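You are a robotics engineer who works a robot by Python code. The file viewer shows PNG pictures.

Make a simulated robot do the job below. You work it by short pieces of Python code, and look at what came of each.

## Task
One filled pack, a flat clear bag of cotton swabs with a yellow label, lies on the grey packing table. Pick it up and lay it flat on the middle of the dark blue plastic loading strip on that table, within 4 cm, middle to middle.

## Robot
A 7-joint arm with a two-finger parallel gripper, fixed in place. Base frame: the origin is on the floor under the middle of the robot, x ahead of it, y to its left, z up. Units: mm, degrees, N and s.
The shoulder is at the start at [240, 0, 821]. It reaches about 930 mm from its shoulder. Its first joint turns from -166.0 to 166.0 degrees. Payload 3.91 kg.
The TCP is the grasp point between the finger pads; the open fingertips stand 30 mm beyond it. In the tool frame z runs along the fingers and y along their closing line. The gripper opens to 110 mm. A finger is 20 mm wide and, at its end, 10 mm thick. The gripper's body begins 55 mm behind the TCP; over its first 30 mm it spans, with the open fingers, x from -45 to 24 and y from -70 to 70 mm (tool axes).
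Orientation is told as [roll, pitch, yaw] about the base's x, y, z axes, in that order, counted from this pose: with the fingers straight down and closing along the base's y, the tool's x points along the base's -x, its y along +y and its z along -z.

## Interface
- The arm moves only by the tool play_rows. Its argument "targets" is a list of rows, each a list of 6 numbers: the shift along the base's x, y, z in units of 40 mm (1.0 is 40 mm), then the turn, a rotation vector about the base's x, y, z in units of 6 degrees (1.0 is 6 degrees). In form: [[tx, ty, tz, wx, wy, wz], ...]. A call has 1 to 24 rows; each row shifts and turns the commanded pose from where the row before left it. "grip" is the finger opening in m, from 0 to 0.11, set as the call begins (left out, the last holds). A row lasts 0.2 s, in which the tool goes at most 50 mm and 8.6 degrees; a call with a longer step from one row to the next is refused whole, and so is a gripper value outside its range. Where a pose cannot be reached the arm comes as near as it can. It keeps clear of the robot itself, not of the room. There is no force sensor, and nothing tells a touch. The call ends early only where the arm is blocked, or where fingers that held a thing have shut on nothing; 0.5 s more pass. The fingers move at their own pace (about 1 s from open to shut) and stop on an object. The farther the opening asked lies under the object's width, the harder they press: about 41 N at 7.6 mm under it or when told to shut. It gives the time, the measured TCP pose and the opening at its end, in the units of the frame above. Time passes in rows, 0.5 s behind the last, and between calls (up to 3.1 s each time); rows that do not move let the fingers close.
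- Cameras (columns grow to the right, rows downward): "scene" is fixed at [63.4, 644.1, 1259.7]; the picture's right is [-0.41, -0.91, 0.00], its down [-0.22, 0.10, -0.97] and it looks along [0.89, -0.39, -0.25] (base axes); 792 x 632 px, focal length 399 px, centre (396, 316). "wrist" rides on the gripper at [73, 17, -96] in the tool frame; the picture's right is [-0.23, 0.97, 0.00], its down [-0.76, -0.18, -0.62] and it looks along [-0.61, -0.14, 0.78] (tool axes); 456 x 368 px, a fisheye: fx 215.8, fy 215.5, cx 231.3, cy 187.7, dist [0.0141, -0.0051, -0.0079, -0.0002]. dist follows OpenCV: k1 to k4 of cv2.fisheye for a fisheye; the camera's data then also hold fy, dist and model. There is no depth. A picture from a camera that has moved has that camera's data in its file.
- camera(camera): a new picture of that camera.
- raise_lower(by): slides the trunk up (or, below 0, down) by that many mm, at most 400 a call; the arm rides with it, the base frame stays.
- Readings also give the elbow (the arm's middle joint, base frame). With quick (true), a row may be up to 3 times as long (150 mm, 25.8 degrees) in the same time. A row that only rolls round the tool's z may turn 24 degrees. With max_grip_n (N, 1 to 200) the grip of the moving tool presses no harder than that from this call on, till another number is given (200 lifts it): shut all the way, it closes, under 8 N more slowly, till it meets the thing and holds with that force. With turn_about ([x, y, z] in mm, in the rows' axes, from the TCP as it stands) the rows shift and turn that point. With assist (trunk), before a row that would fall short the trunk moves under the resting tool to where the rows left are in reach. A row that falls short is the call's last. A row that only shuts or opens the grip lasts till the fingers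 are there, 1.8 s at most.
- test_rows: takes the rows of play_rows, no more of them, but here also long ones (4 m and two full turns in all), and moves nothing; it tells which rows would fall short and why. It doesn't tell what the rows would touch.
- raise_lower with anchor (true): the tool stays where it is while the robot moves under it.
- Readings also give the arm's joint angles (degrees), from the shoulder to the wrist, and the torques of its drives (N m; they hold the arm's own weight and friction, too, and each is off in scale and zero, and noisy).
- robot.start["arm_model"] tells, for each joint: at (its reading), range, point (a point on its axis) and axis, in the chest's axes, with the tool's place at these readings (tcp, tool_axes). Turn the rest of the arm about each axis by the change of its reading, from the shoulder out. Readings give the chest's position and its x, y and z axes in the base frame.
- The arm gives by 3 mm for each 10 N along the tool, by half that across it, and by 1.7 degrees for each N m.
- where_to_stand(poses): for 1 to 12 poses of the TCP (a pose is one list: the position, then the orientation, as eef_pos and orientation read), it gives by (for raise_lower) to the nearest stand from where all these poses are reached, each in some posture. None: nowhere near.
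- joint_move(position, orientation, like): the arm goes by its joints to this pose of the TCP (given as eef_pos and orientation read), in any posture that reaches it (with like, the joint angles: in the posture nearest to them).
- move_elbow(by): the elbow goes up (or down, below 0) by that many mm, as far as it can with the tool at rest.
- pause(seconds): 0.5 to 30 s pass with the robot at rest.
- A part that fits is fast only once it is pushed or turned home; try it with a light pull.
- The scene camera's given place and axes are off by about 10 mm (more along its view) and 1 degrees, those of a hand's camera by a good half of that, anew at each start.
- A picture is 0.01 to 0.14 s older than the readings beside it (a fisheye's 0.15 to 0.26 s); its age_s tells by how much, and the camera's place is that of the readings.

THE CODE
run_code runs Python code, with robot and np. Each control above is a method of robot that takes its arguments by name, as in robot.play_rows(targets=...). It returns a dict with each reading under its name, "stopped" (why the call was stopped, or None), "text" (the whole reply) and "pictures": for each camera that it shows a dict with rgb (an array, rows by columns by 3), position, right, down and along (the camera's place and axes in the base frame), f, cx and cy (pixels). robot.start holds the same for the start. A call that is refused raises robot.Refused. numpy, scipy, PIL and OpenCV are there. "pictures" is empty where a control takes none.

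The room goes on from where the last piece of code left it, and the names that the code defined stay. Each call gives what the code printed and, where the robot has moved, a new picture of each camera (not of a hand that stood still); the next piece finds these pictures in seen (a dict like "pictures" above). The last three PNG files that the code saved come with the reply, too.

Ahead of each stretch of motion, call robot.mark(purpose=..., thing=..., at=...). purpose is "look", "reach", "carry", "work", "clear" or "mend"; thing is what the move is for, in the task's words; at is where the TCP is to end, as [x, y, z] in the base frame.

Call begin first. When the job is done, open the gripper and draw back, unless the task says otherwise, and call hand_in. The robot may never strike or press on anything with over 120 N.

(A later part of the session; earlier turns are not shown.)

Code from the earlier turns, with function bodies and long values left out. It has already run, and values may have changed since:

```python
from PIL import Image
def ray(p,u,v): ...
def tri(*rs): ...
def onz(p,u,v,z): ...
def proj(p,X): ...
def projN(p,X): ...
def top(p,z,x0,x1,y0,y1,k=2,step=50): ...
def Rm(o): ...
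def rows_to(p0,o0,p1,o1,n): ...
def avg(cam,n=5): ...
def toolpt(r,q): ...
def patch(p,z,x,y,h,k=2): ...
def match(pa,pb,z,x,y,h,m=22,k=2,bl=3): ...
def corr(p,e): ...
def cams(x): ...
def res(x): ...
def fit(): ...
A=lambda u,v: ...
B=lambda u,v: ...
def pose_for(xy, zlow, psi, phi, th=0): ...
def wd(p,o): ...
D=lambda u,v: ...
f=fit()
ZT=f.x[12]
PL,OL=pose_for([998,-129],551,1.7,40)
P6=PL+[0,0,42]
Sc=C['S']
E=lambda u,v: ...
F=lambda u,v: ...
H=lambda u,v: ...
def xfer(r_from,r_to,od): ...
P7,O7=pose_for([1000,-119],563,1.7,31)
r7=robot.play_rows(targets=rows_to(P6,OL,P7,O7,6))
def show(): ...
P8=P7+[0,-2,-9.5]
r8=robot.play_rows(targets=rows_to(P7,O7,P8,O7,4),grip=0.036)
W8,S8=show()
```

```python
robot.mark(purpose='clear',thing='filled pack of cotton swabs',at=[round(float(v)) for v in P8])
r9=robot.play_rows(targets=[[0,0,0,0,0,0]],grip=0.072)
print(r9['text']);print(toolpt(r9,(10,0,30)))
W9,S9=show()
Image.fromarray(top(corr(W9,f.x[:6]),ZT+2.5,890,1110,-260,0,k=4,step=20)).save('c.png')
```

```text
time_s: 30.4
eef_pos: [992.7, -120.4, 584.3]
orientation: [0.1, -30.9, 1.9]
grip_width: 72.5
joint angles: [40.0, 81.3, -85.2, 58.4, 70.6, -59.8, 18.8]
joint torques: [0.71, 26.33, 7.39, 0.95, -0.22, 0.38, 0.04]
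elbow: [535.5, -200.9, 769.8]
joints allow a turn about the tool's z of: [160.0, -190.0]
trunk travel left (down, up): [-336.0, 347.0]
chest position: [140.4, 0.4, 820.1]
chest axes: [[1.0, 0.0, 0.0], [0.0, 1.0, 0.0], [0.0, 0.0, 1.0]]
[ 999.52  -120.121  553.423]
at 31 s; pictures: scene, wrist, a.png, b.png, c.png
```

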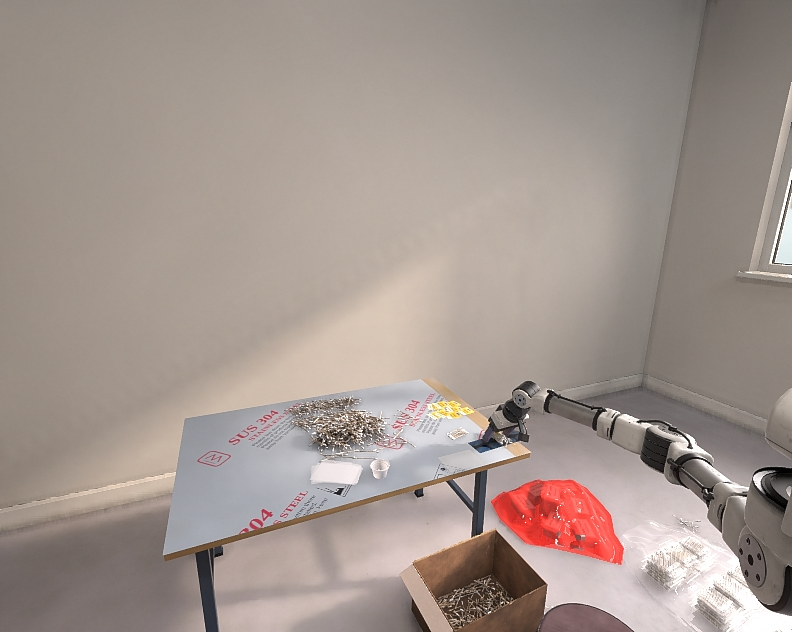

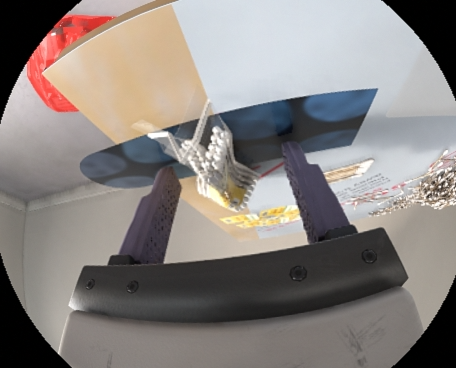

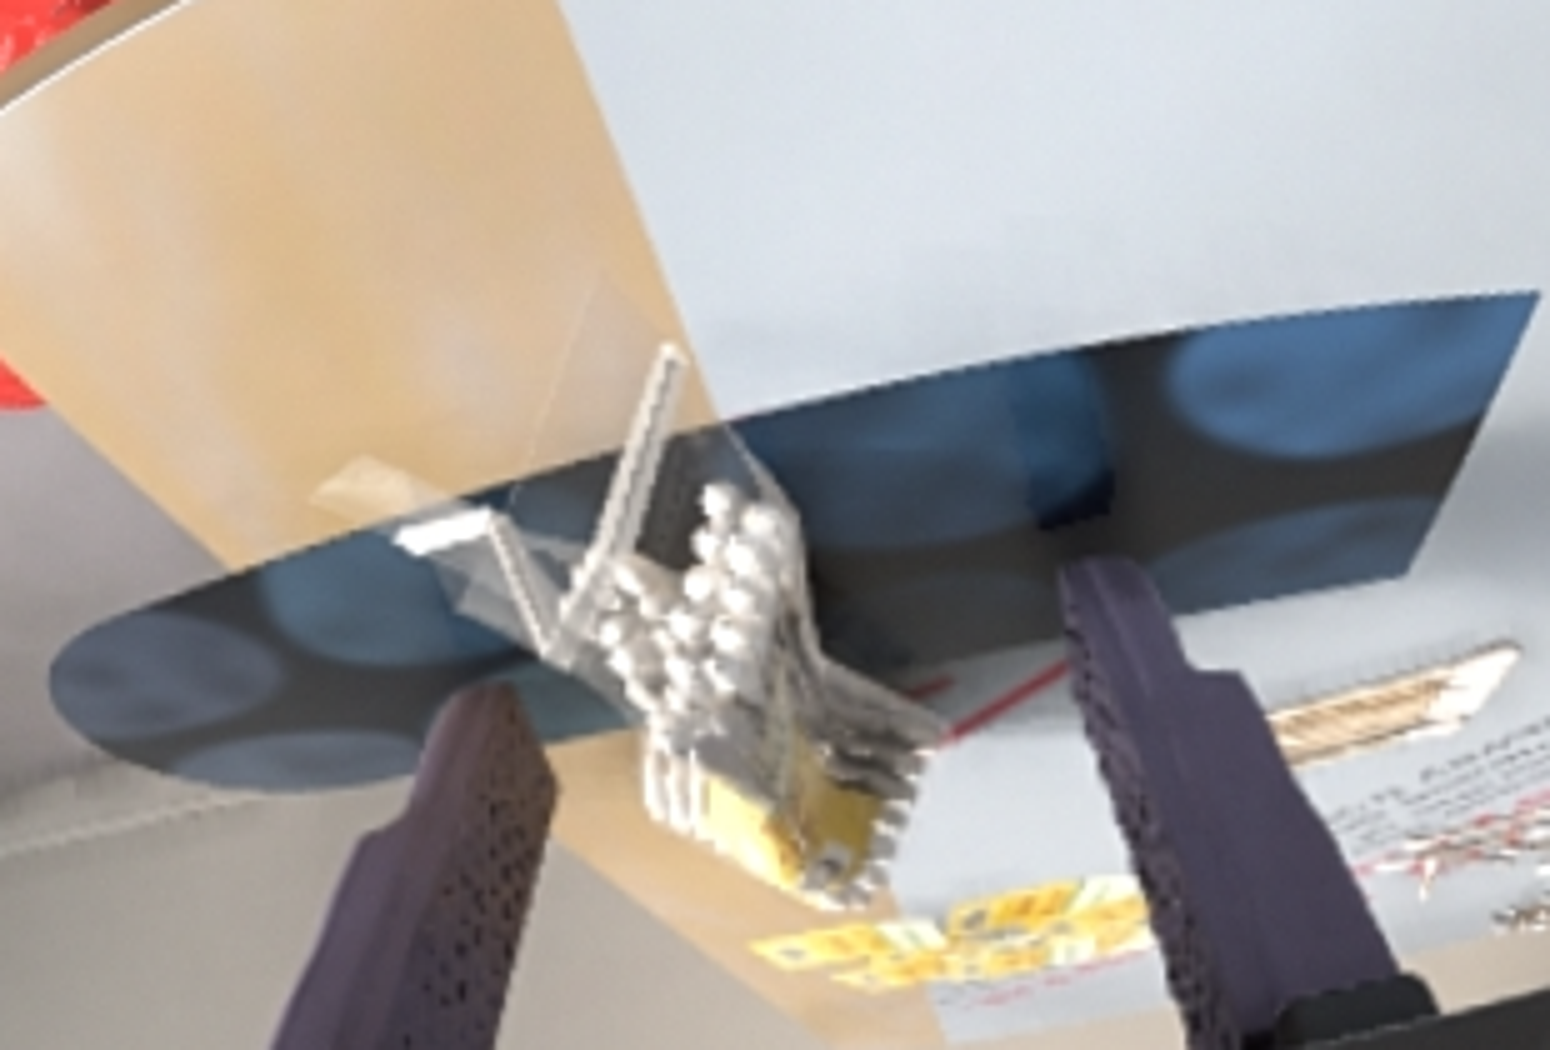

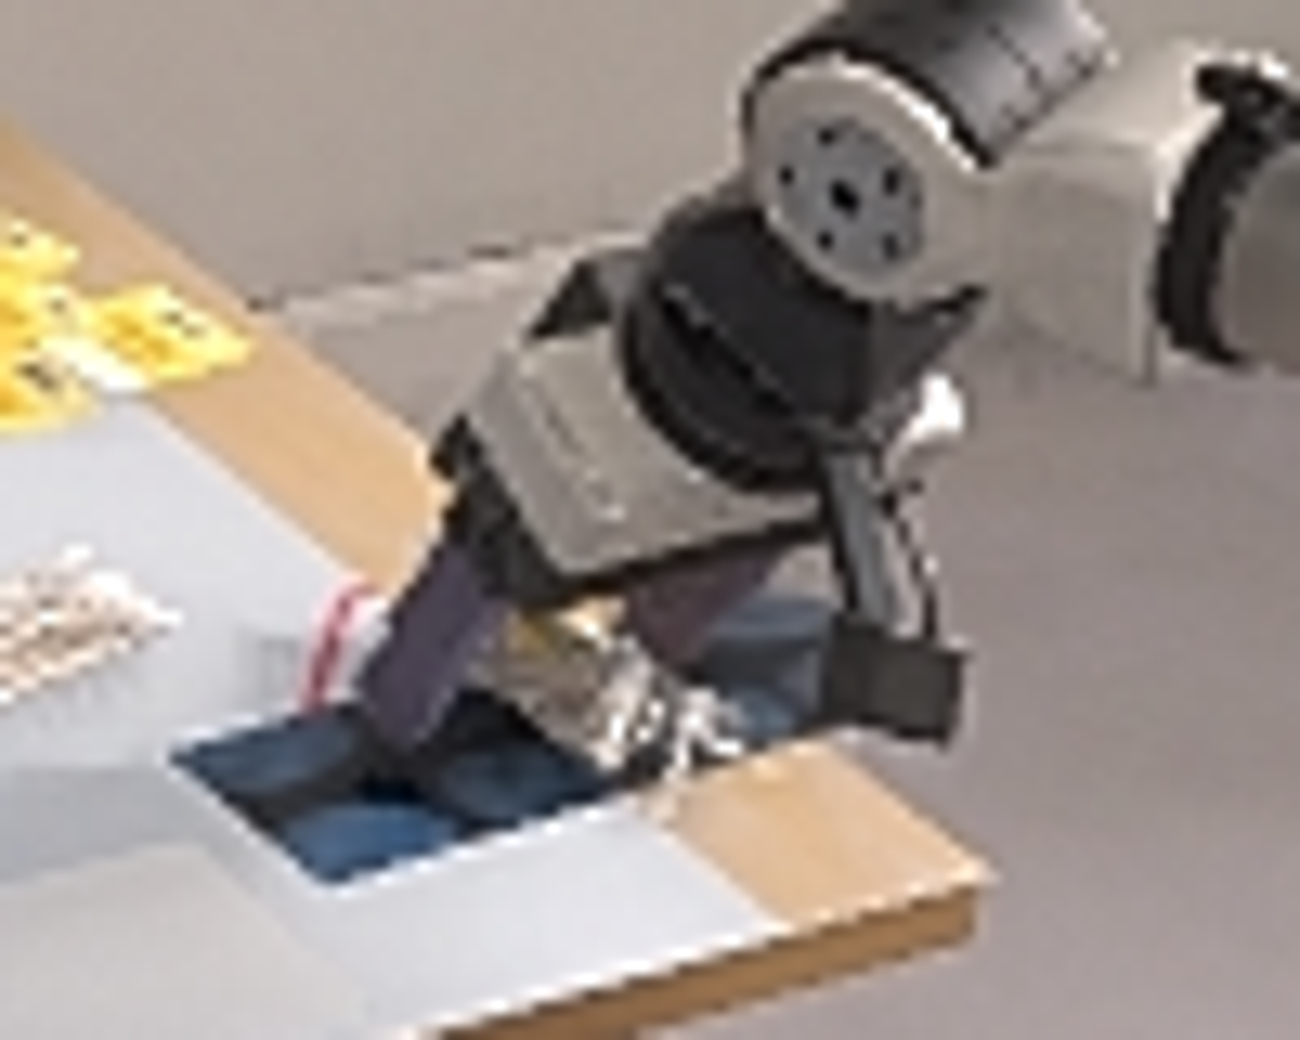

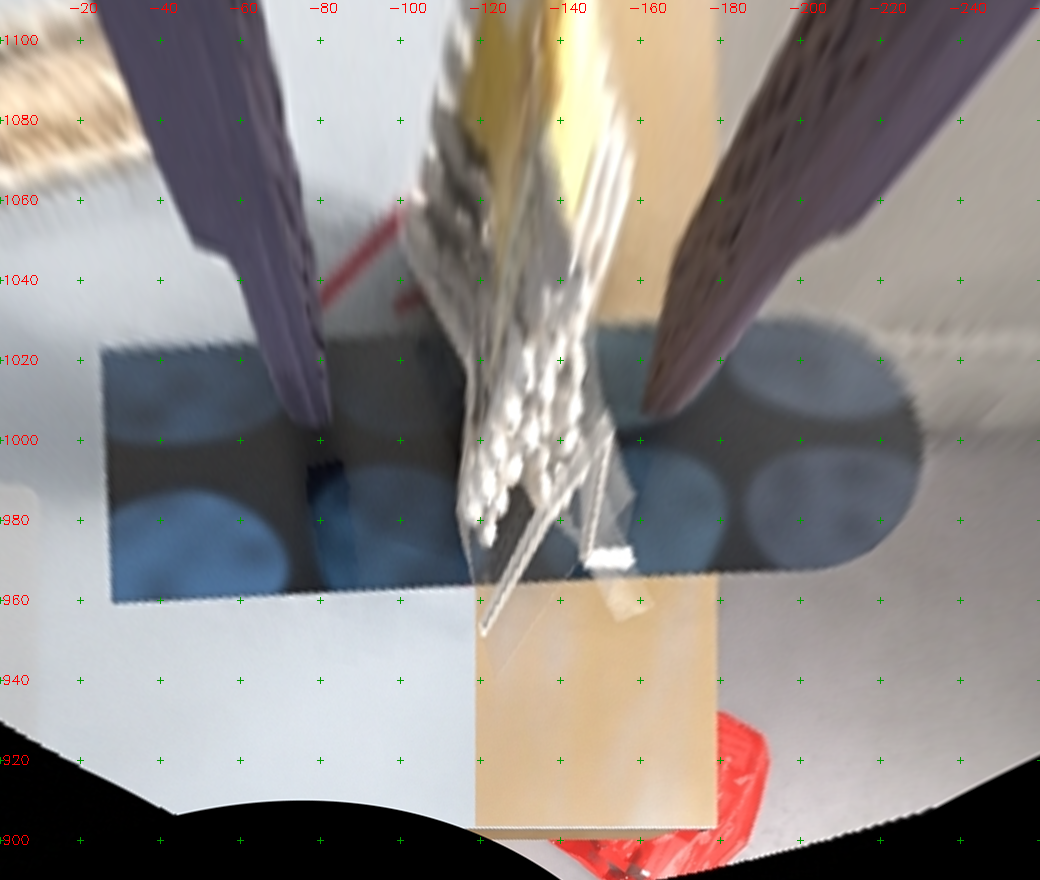

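```python
W10=avg('wrist',4);S10=avg('scene',4)
def g(a,gam=.75): return (255*(np.array(a)/255.)**gam).astype('u1')
Image.fromarray(np.hstack([g(Image.fromarray(w['rgb']).crop((125,75,275,220)).resize((900,870),Image.BICUBIC)) for w in (W9,W10)])).save('a.png')
Image.fromarray(g(Image.fromarray(W10['rgb']).crop((125,75,275,220)).resize((1200,1160),Image.BICUBIC).rotate(168,Image.BICUBIC))).save('c.png')
Image.fromarray(S10['rgb']).crop((475,415,525,455)).resize((1200,960),Image.BICUBIC).save('b.png')
```

```text
at 32 s; pictures: a.png, c.png, b.png
```

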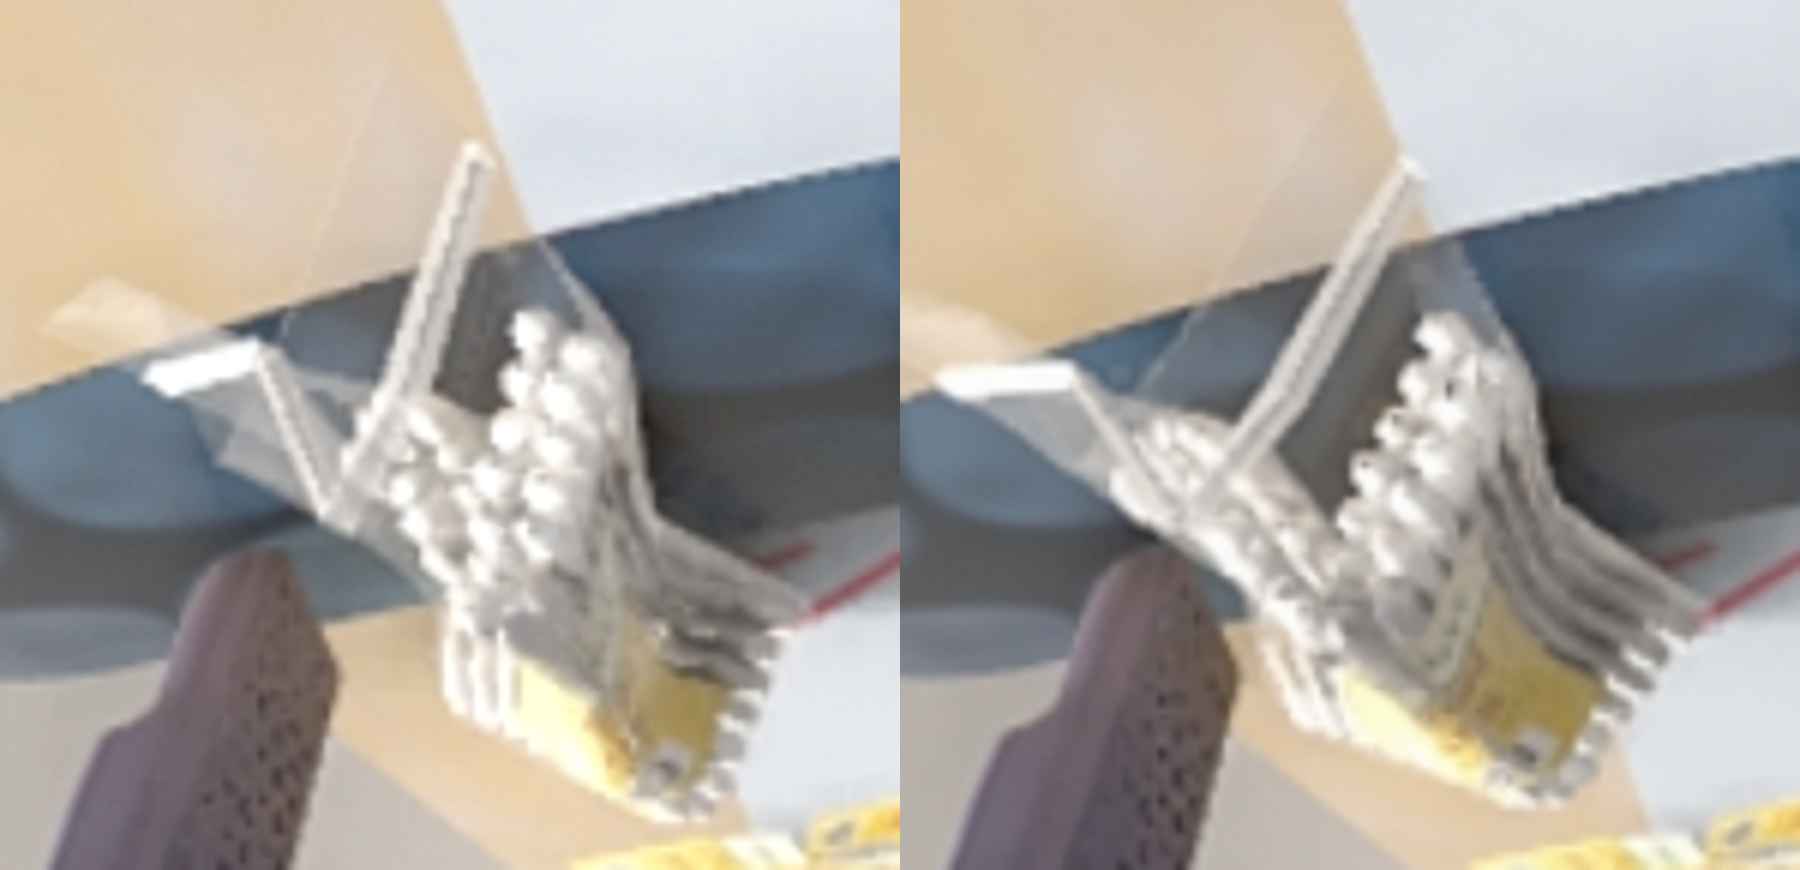

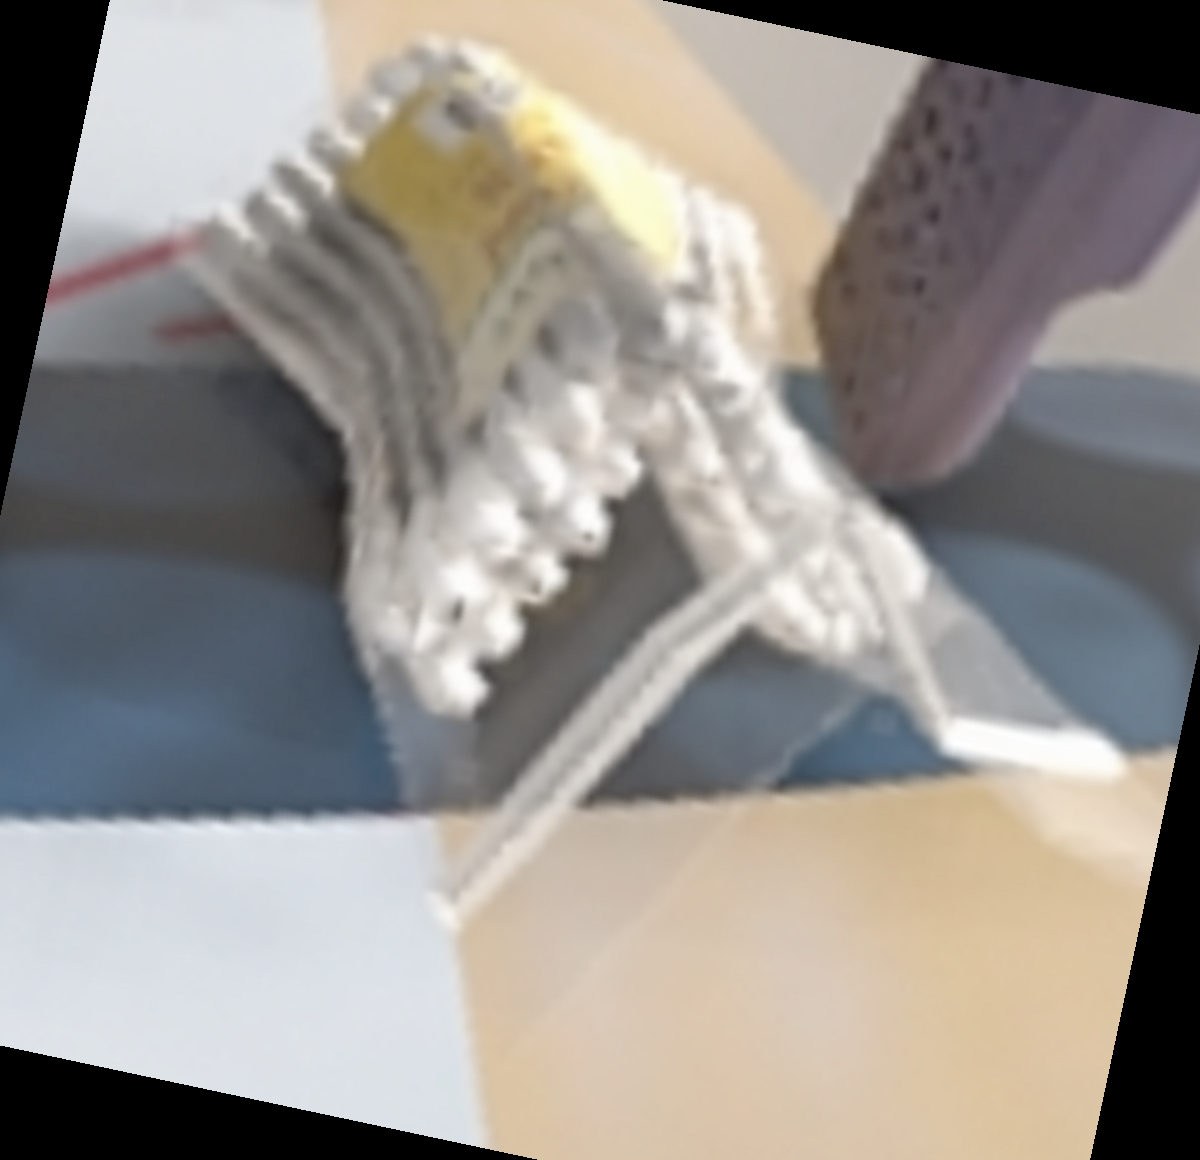

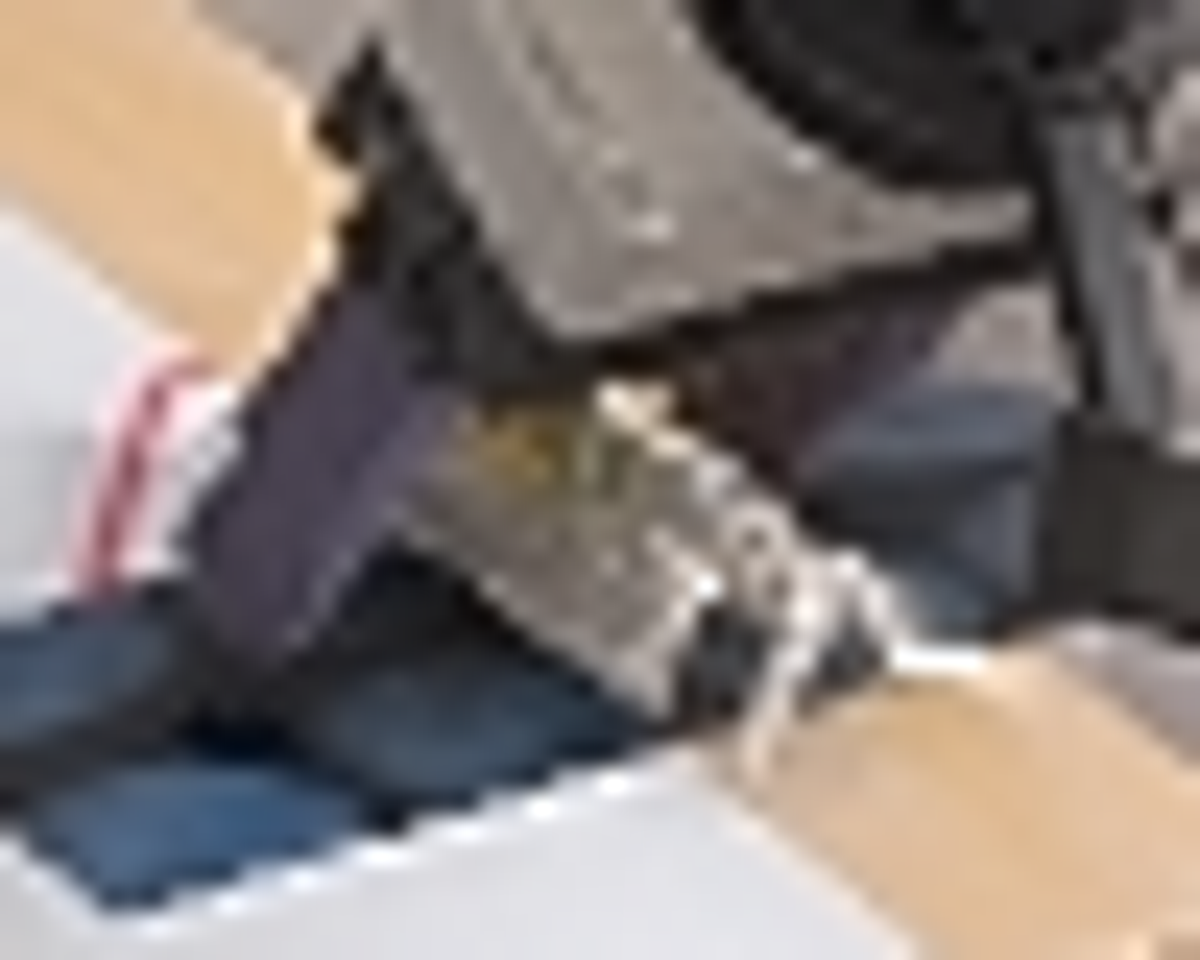

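```python
robot.mark(purpose='clear',thing='filled pack of cotton swabs',at=[round(float(v)) for v in P8])
r11=robot.play_rows(targets=[[0,0,0,0,0,0]],grip=0.11)
r11=robot.pause(seconds=3)
print(r11['text'])
W11,S11=show()
Image.fromarray(top(corr(W11,f.x[:6]),ZT+2.5,890,1110,-260,0,k=4,step=20)).save('c.png')
```

```text
time_s: 35.4
eef_pos: [992.7, -120.4, 584.3]
orientation: [0.1, -30.9, 1.9]
grip_width: 110.0
joint angles: [40.0, 81.3, -85.2, 58.4, 70.6, -59.8, 18.8]
joint torques: [0.54, 26.05, 7.28, 1.08, -0.19, 0.46, 0.02]
elbow: [535.5, -200.9, 769.8]
trunk travel left (down, up): [-336.0, 347.0]
chest position: [140.4, 0.4, 820.1]
chest axes: [[1.0, 0.0, 0.0], [0.0, 1.0, 0.0], [0.0, 0.0, 1.0]]
at 35 s; pictures: scene, wrist, a.png, b.png, c.png
```

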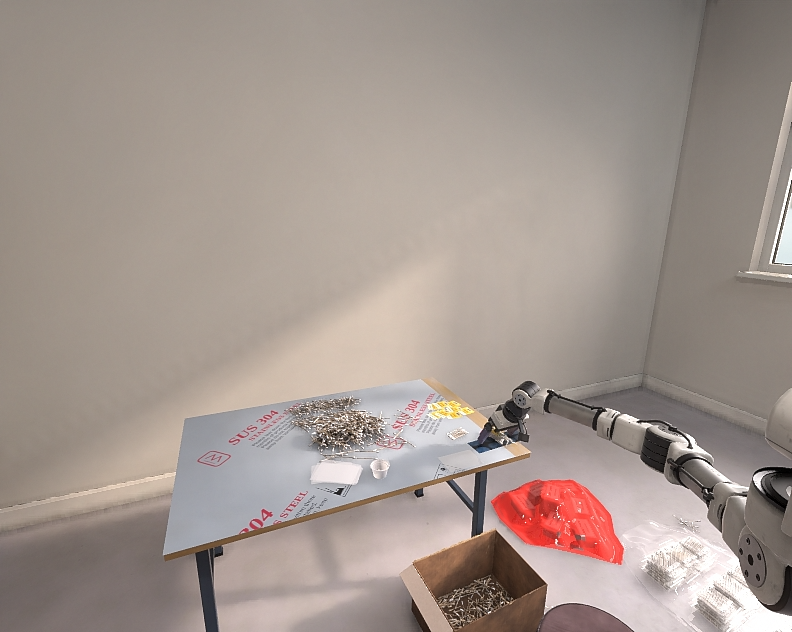

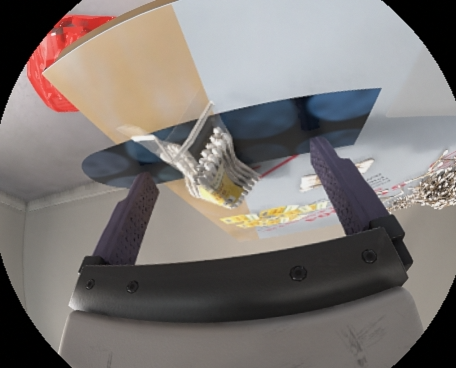

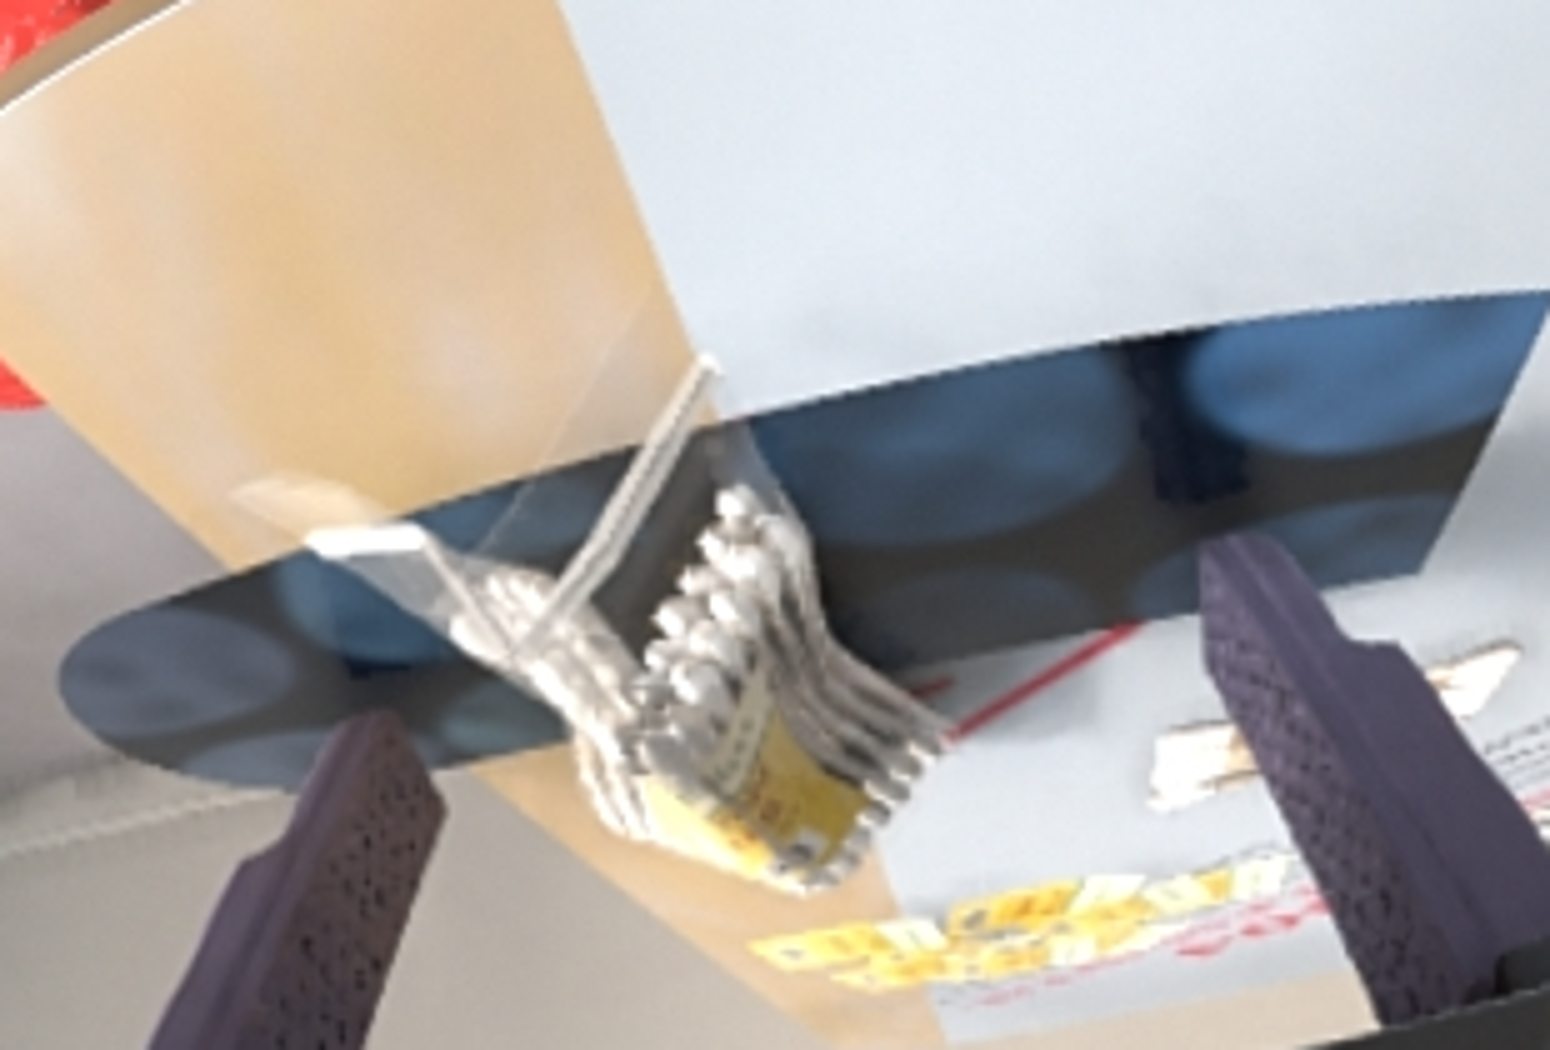

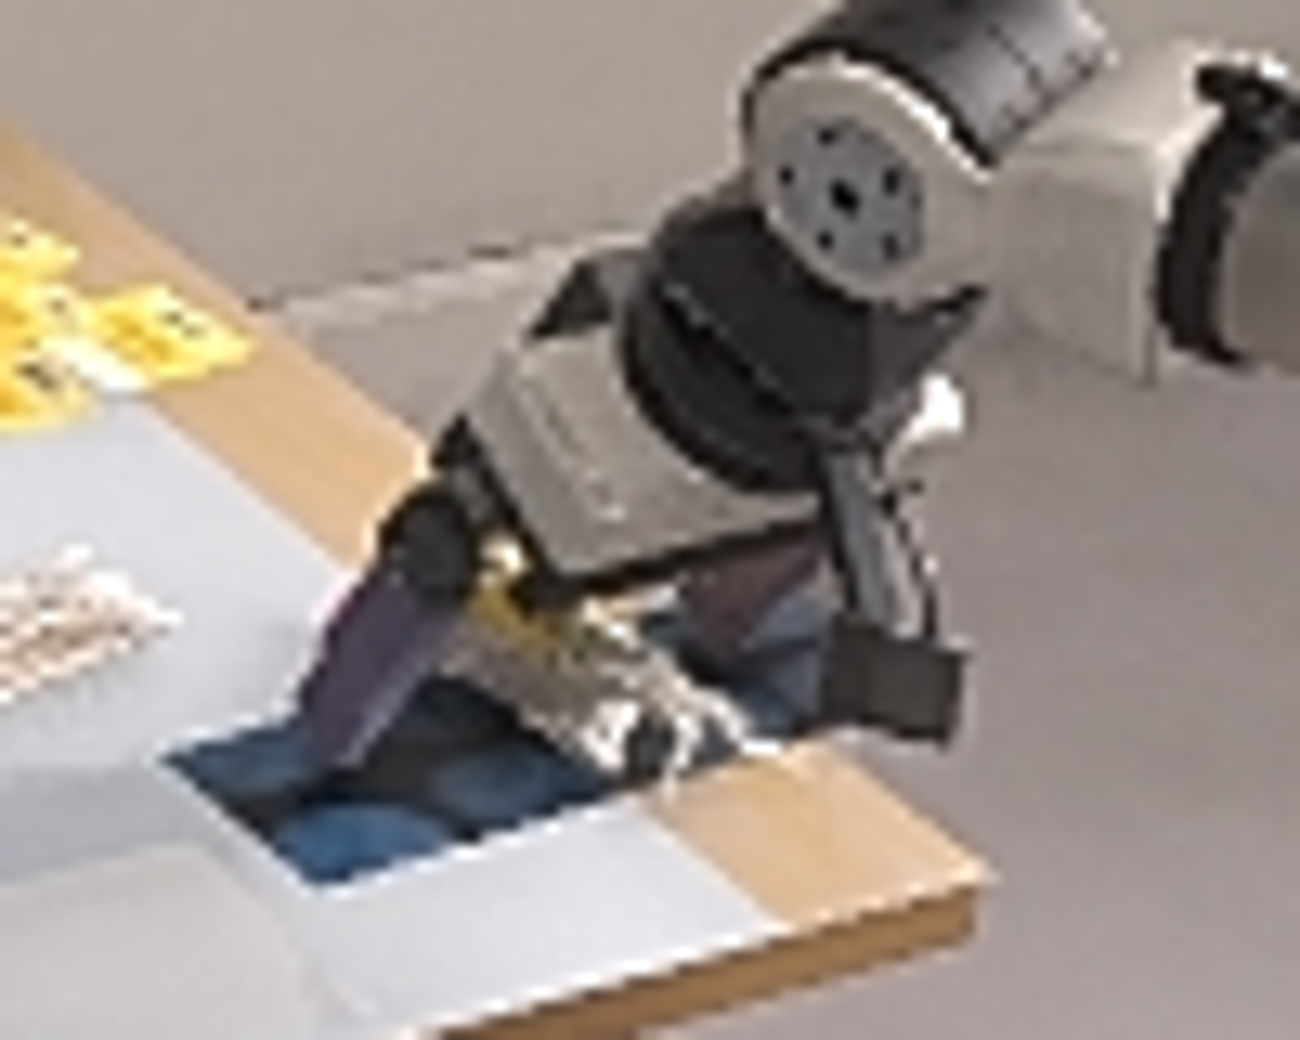

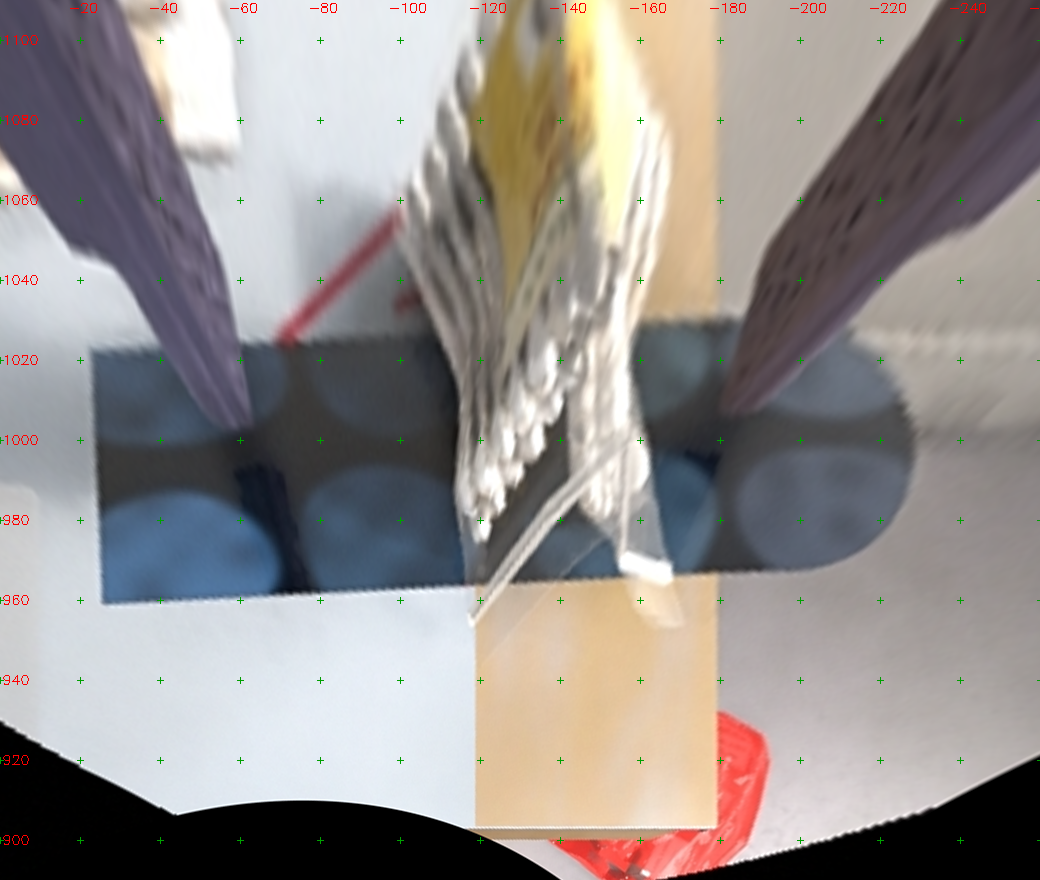

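```python
r12=robot.pause(seconds=4)
W12=avg('wrist',4);S12=avg('scene',6)
Image.fromarray(np.hstack([g(Image.fromarray(w['rgb']).crop((110,75,275,220)).resize((825,725),Image.BICUBIC)) for w in (W11,W12)])).save('a.png')
Image.fromarray(g(Image.fromarray(W12['rgb']).crop((110,75,275,220)).resize((1320,1160),Image.BICUBIC))).save('c.png')
Image.fromarray(S12['rgb']).crop((475,415,525,455)).resize((1200,960),Image.BICUBIC).save('b.png')
```

```text
at 39 s; pictures: scene, wrist, a.png, c.png, b.png
```

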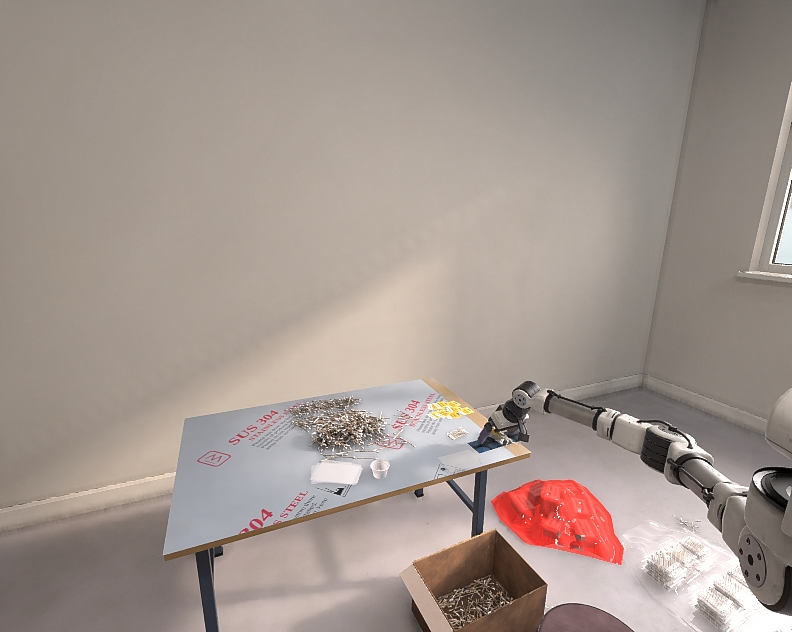

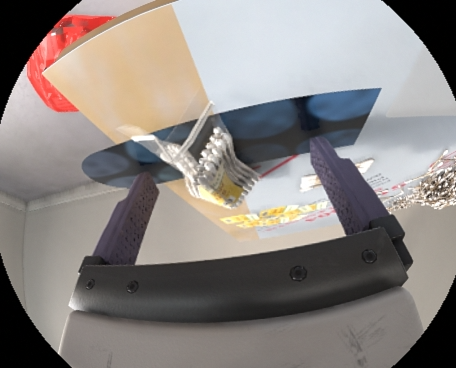

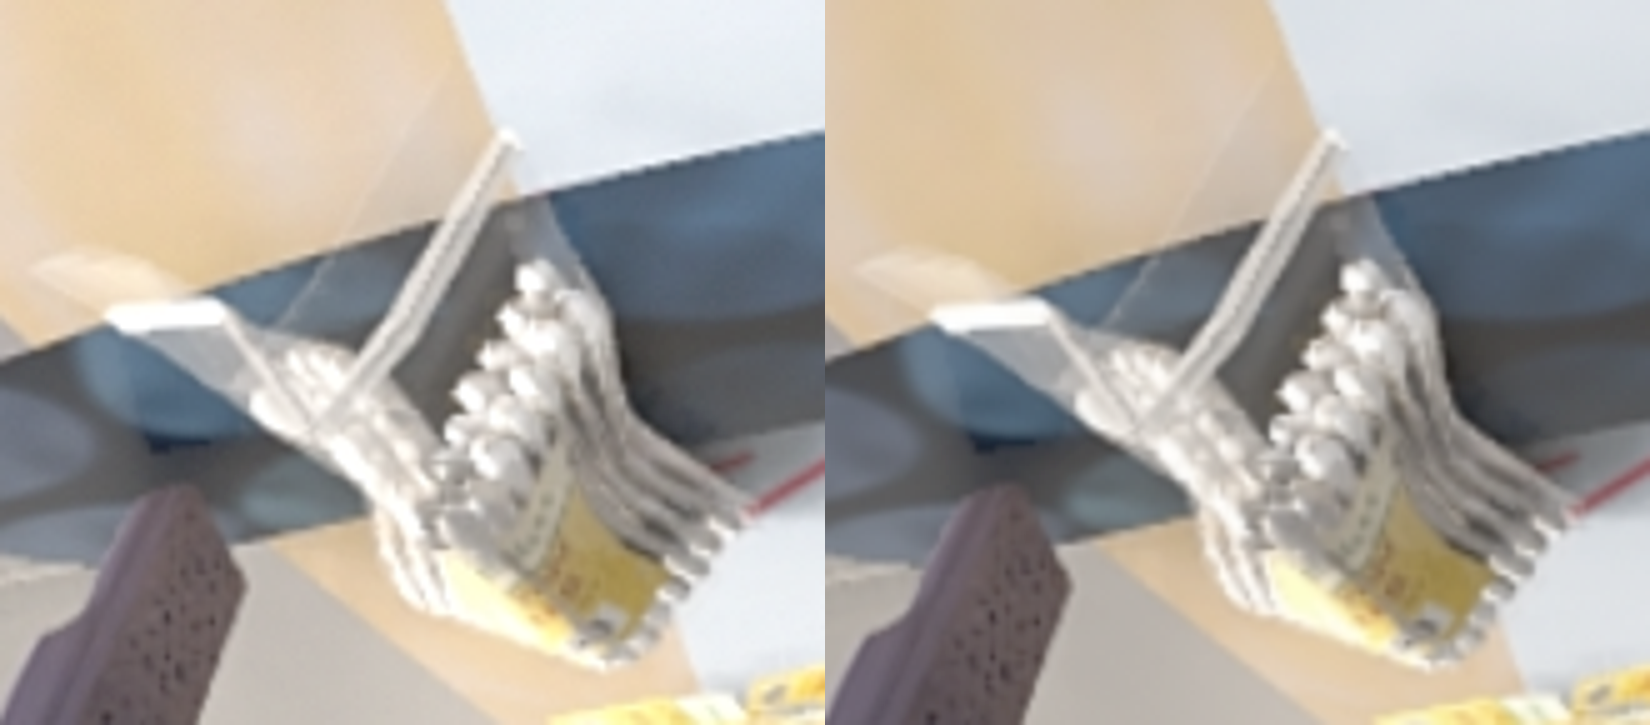

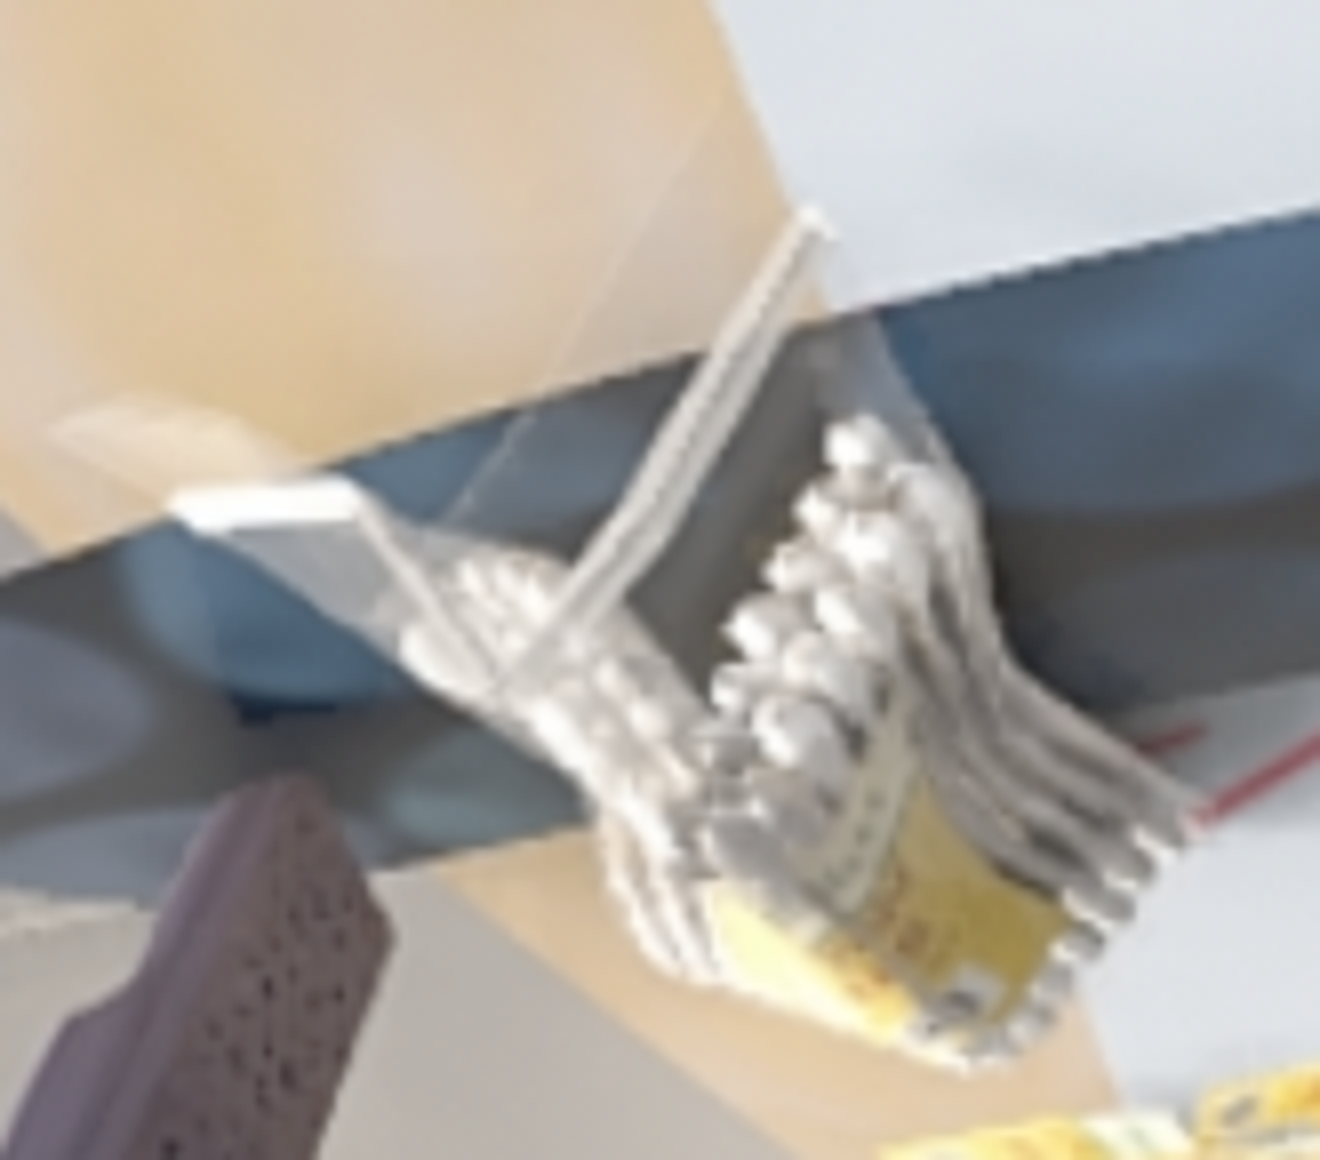

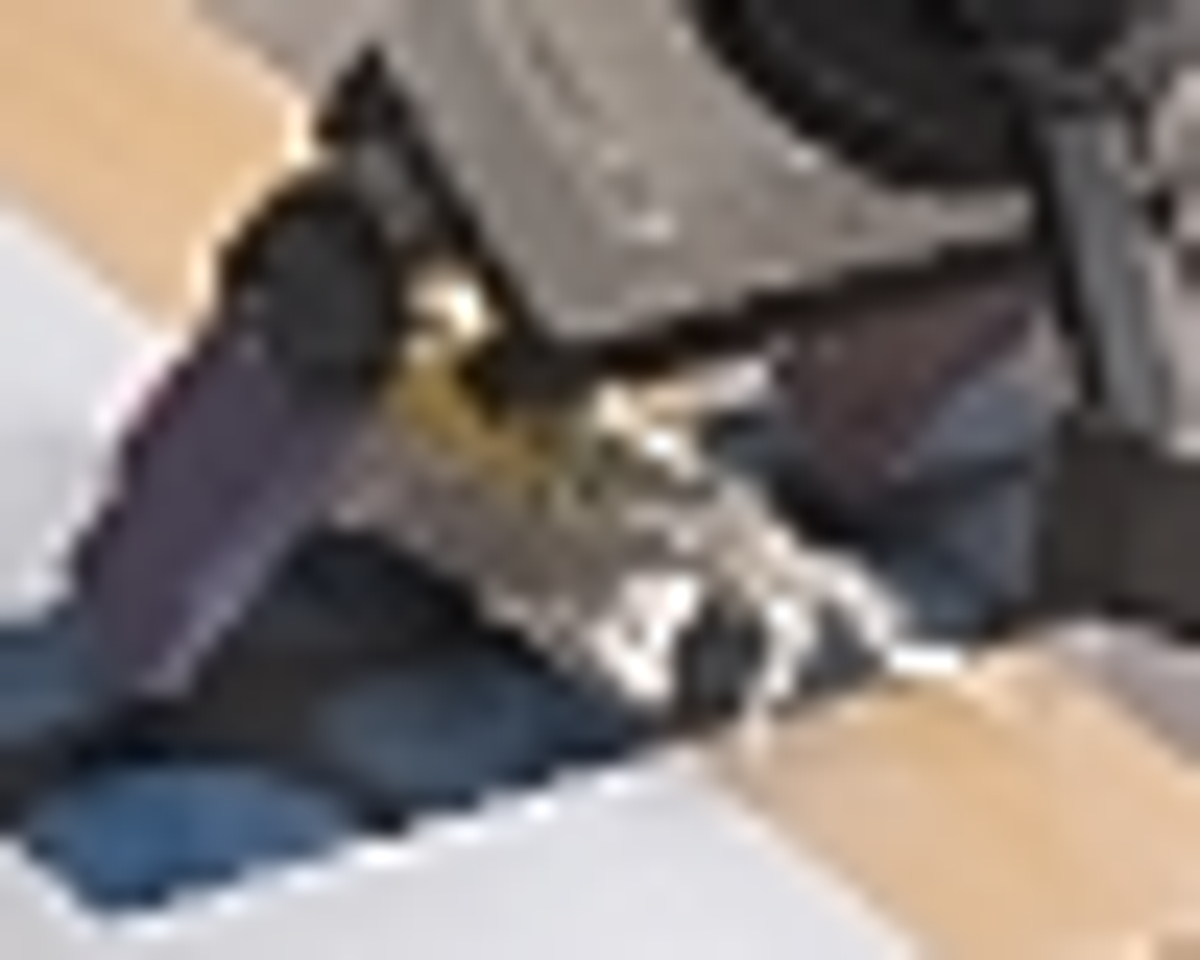

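```python
Wc=corr(W12,f.x[:6]);print(Wc['position'])
E=lambda u,v:(110+u/8-.5,75+v/8-.5); F=lambda u,v:(475+u/24,415+v/24)
for n,a,b in [('seal left',(815,215),(757,742)),('seal kink',(640,540),(783,640)),('seal ridge',(500,690),(835,565)),('seal valley',(355,495),(897,655)),('seal right',(180,512),(962,660)),('swab near left',(865,440),(655,690)),('swab mid left',(800,720),(680,590)),('swab ridge',(730,810),(640,510)),('swab ridge b',(720,880),(620,415)),('far ridge',(975,1065),(440,295)),('swab right',(420,645),(740,510)),('green left',(900,690),(590,560)),('green top',(840,890),(575,450))]:
    print(n,*tri(ray(Wc,*E(*a)),ray(Sc,*F(*b))))
for n,a in [('left edge near',(965,490)),('left edge mid',(1000,655)),('left edge far',(1200,810)),('right far',(650,950)),('right mid',(595,800)),('right near in',(530,550))]:
    print(n,[onz(Wc,*E(*a),z).round(0) for z in (550,554,560)])
for n,a,xs in [('near ridge',(740,850),(970,975,980)),('green top',(830,900),(995,1000,1005)),('barcode',(960,1010),(1025,1030)),('far ridge',(975,1070),(1035,1045))]:
    o,d=ray(Wc,*E(*a));print(n,[(o+d*(x-o[0])/d[0]).round(0) for x in xs])
```

```text
[ 880.865 -104.824  622.748]
seal left [ 942.923 -115.479  562.321] [0.7, 0.7]
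seal kink [ 957.263 -129.917  567.476] [0.9, 0.9]
seal ridge [ 958.071 -138.568  575.396] [0.3, 0.3]
seal valley [ 953.642 -146.23   562.801] [0.4, 0.4]
seal right [ 963.474 -166.14   551.784] [0.4, 0.4]
swab near left [ 967.765 -118.35   556.444] [0.7, 0.7]
swab mid left [ 970.869 -123.966  571.109] [3.1, 3.1]
swab ridge [ 992.212 -134.603  567.316] [1.9, 1.9]
swab ridge b [1005.489 -140.501  569.876] [1.0, 1.0]
far ridge [1024.682 -124.008  582.406] [0.3, 0.3]
swab right [1015.44  -172.4    538.678] [4.3, 4.3]
green left [ 984.964 -120.424  565.505] [0.5, 0.5]
green top [ 999.199 -128.56   573.053] [1.2, 1.2]
left edge near [array([ 986., -114.,  550.]), array([ 980., -114.,  554.]), array([ 971., -113.,  560.])]
left edge mid [array([1012., -115.,  550.]), array([1004., -115.,  554.]), array([ 994., -114.,  560.])]
left edge far [array([1053., -100.,  550.]), array([1044., -100.,  554.]), array([1030., -101.,  560.])]
right far [array([1066., -167.,  550.]), array([1056., -163.,  554.]), array([1041., -158.,  560.])]
right mid [array([1024., -158.,  550.]), array([1016., -155.,  554.]), array([1005., -150.,  560.])]
right near in [array([ 982., -147.,  550.]), array([ 976., -144.,  554.]), array([ 968., -141.,  560.])]
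near ridge [array([ 970., -129.,  583.]), array([ 975., -130.,  580.]), array([ 980., -131.,  578.])]
green top [array([ 995., -129.,  577.]), array([1000., -130.,  575.]), array([1005., -131.,  572.])]
barcode [array([1025., -125.,  577.]), array([1030., -125.,  575.])]
far ridge [array([1035., -125.,  580.]), array([1045., -127.,  577.])]
at 39 s; pictures: none, as the robot has not moved
```

```python
P13,O13=pose_for([1000,-129.5],594,1.7,26)
robot.mark(purpose='mend',thing='filled pack of cotton swabs',at=[round(float(v)) for v in P13])
r13=robot.play_rows(targets=rows_to(P8,O7,P13,O13,4),grip=0.085)
W13=avg('wrist',1);S13=avg('scene',3)
print(r13['text']);print(toolpt(r13,(10,0,30)))
Image.fromarray(g(Image.fromarray(W13['rgb']).crop((130,45,295,190)).resize((1320,1160),Image.BICUBIC))).save('c.png')
Image.fromarray(S13['rgb']).crop((475,415,525,455)).resize((1200,960),Image.BICUBIC).save('b.png')
Image.fromarray(np.hstack([top(corr(w,f.x[:6]),575,930,1060,-190,-70,k=6,step=20) for w in (W12,W13)])).save('a.png')
```

```text
time_s: 40.7
eef_pos: [995.1, -127.7, 624.2]
orientation: [-0.2, -25.8, 1.8]
grip_width: 94.9
joint angles: [36.6, 86.0, -83.9, 51.2, 77.2, -67.1, 13.4]
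joint torques: [0.52, 27.55, 6.76, 1.29, -0.24, 0.35, 0.11]
elbow: [550.8, -186.1, 800.3]
joints allow a turn about the tool's z of: [160.0, -180.0]
trunk travel left (down, up): [-336.0, 347.0]
chest position: [140.4, 0.4, 819.9]
chest axes: [[1.0, 0.0, -0.0001], [0.0, 1.0, 0.0001], [0.0001, -0.0001, 1.0]]
[ 999.155 -127.677  592.838]
at 41 s; pictures: scene, wrist, c.png, b.png, a.png
```

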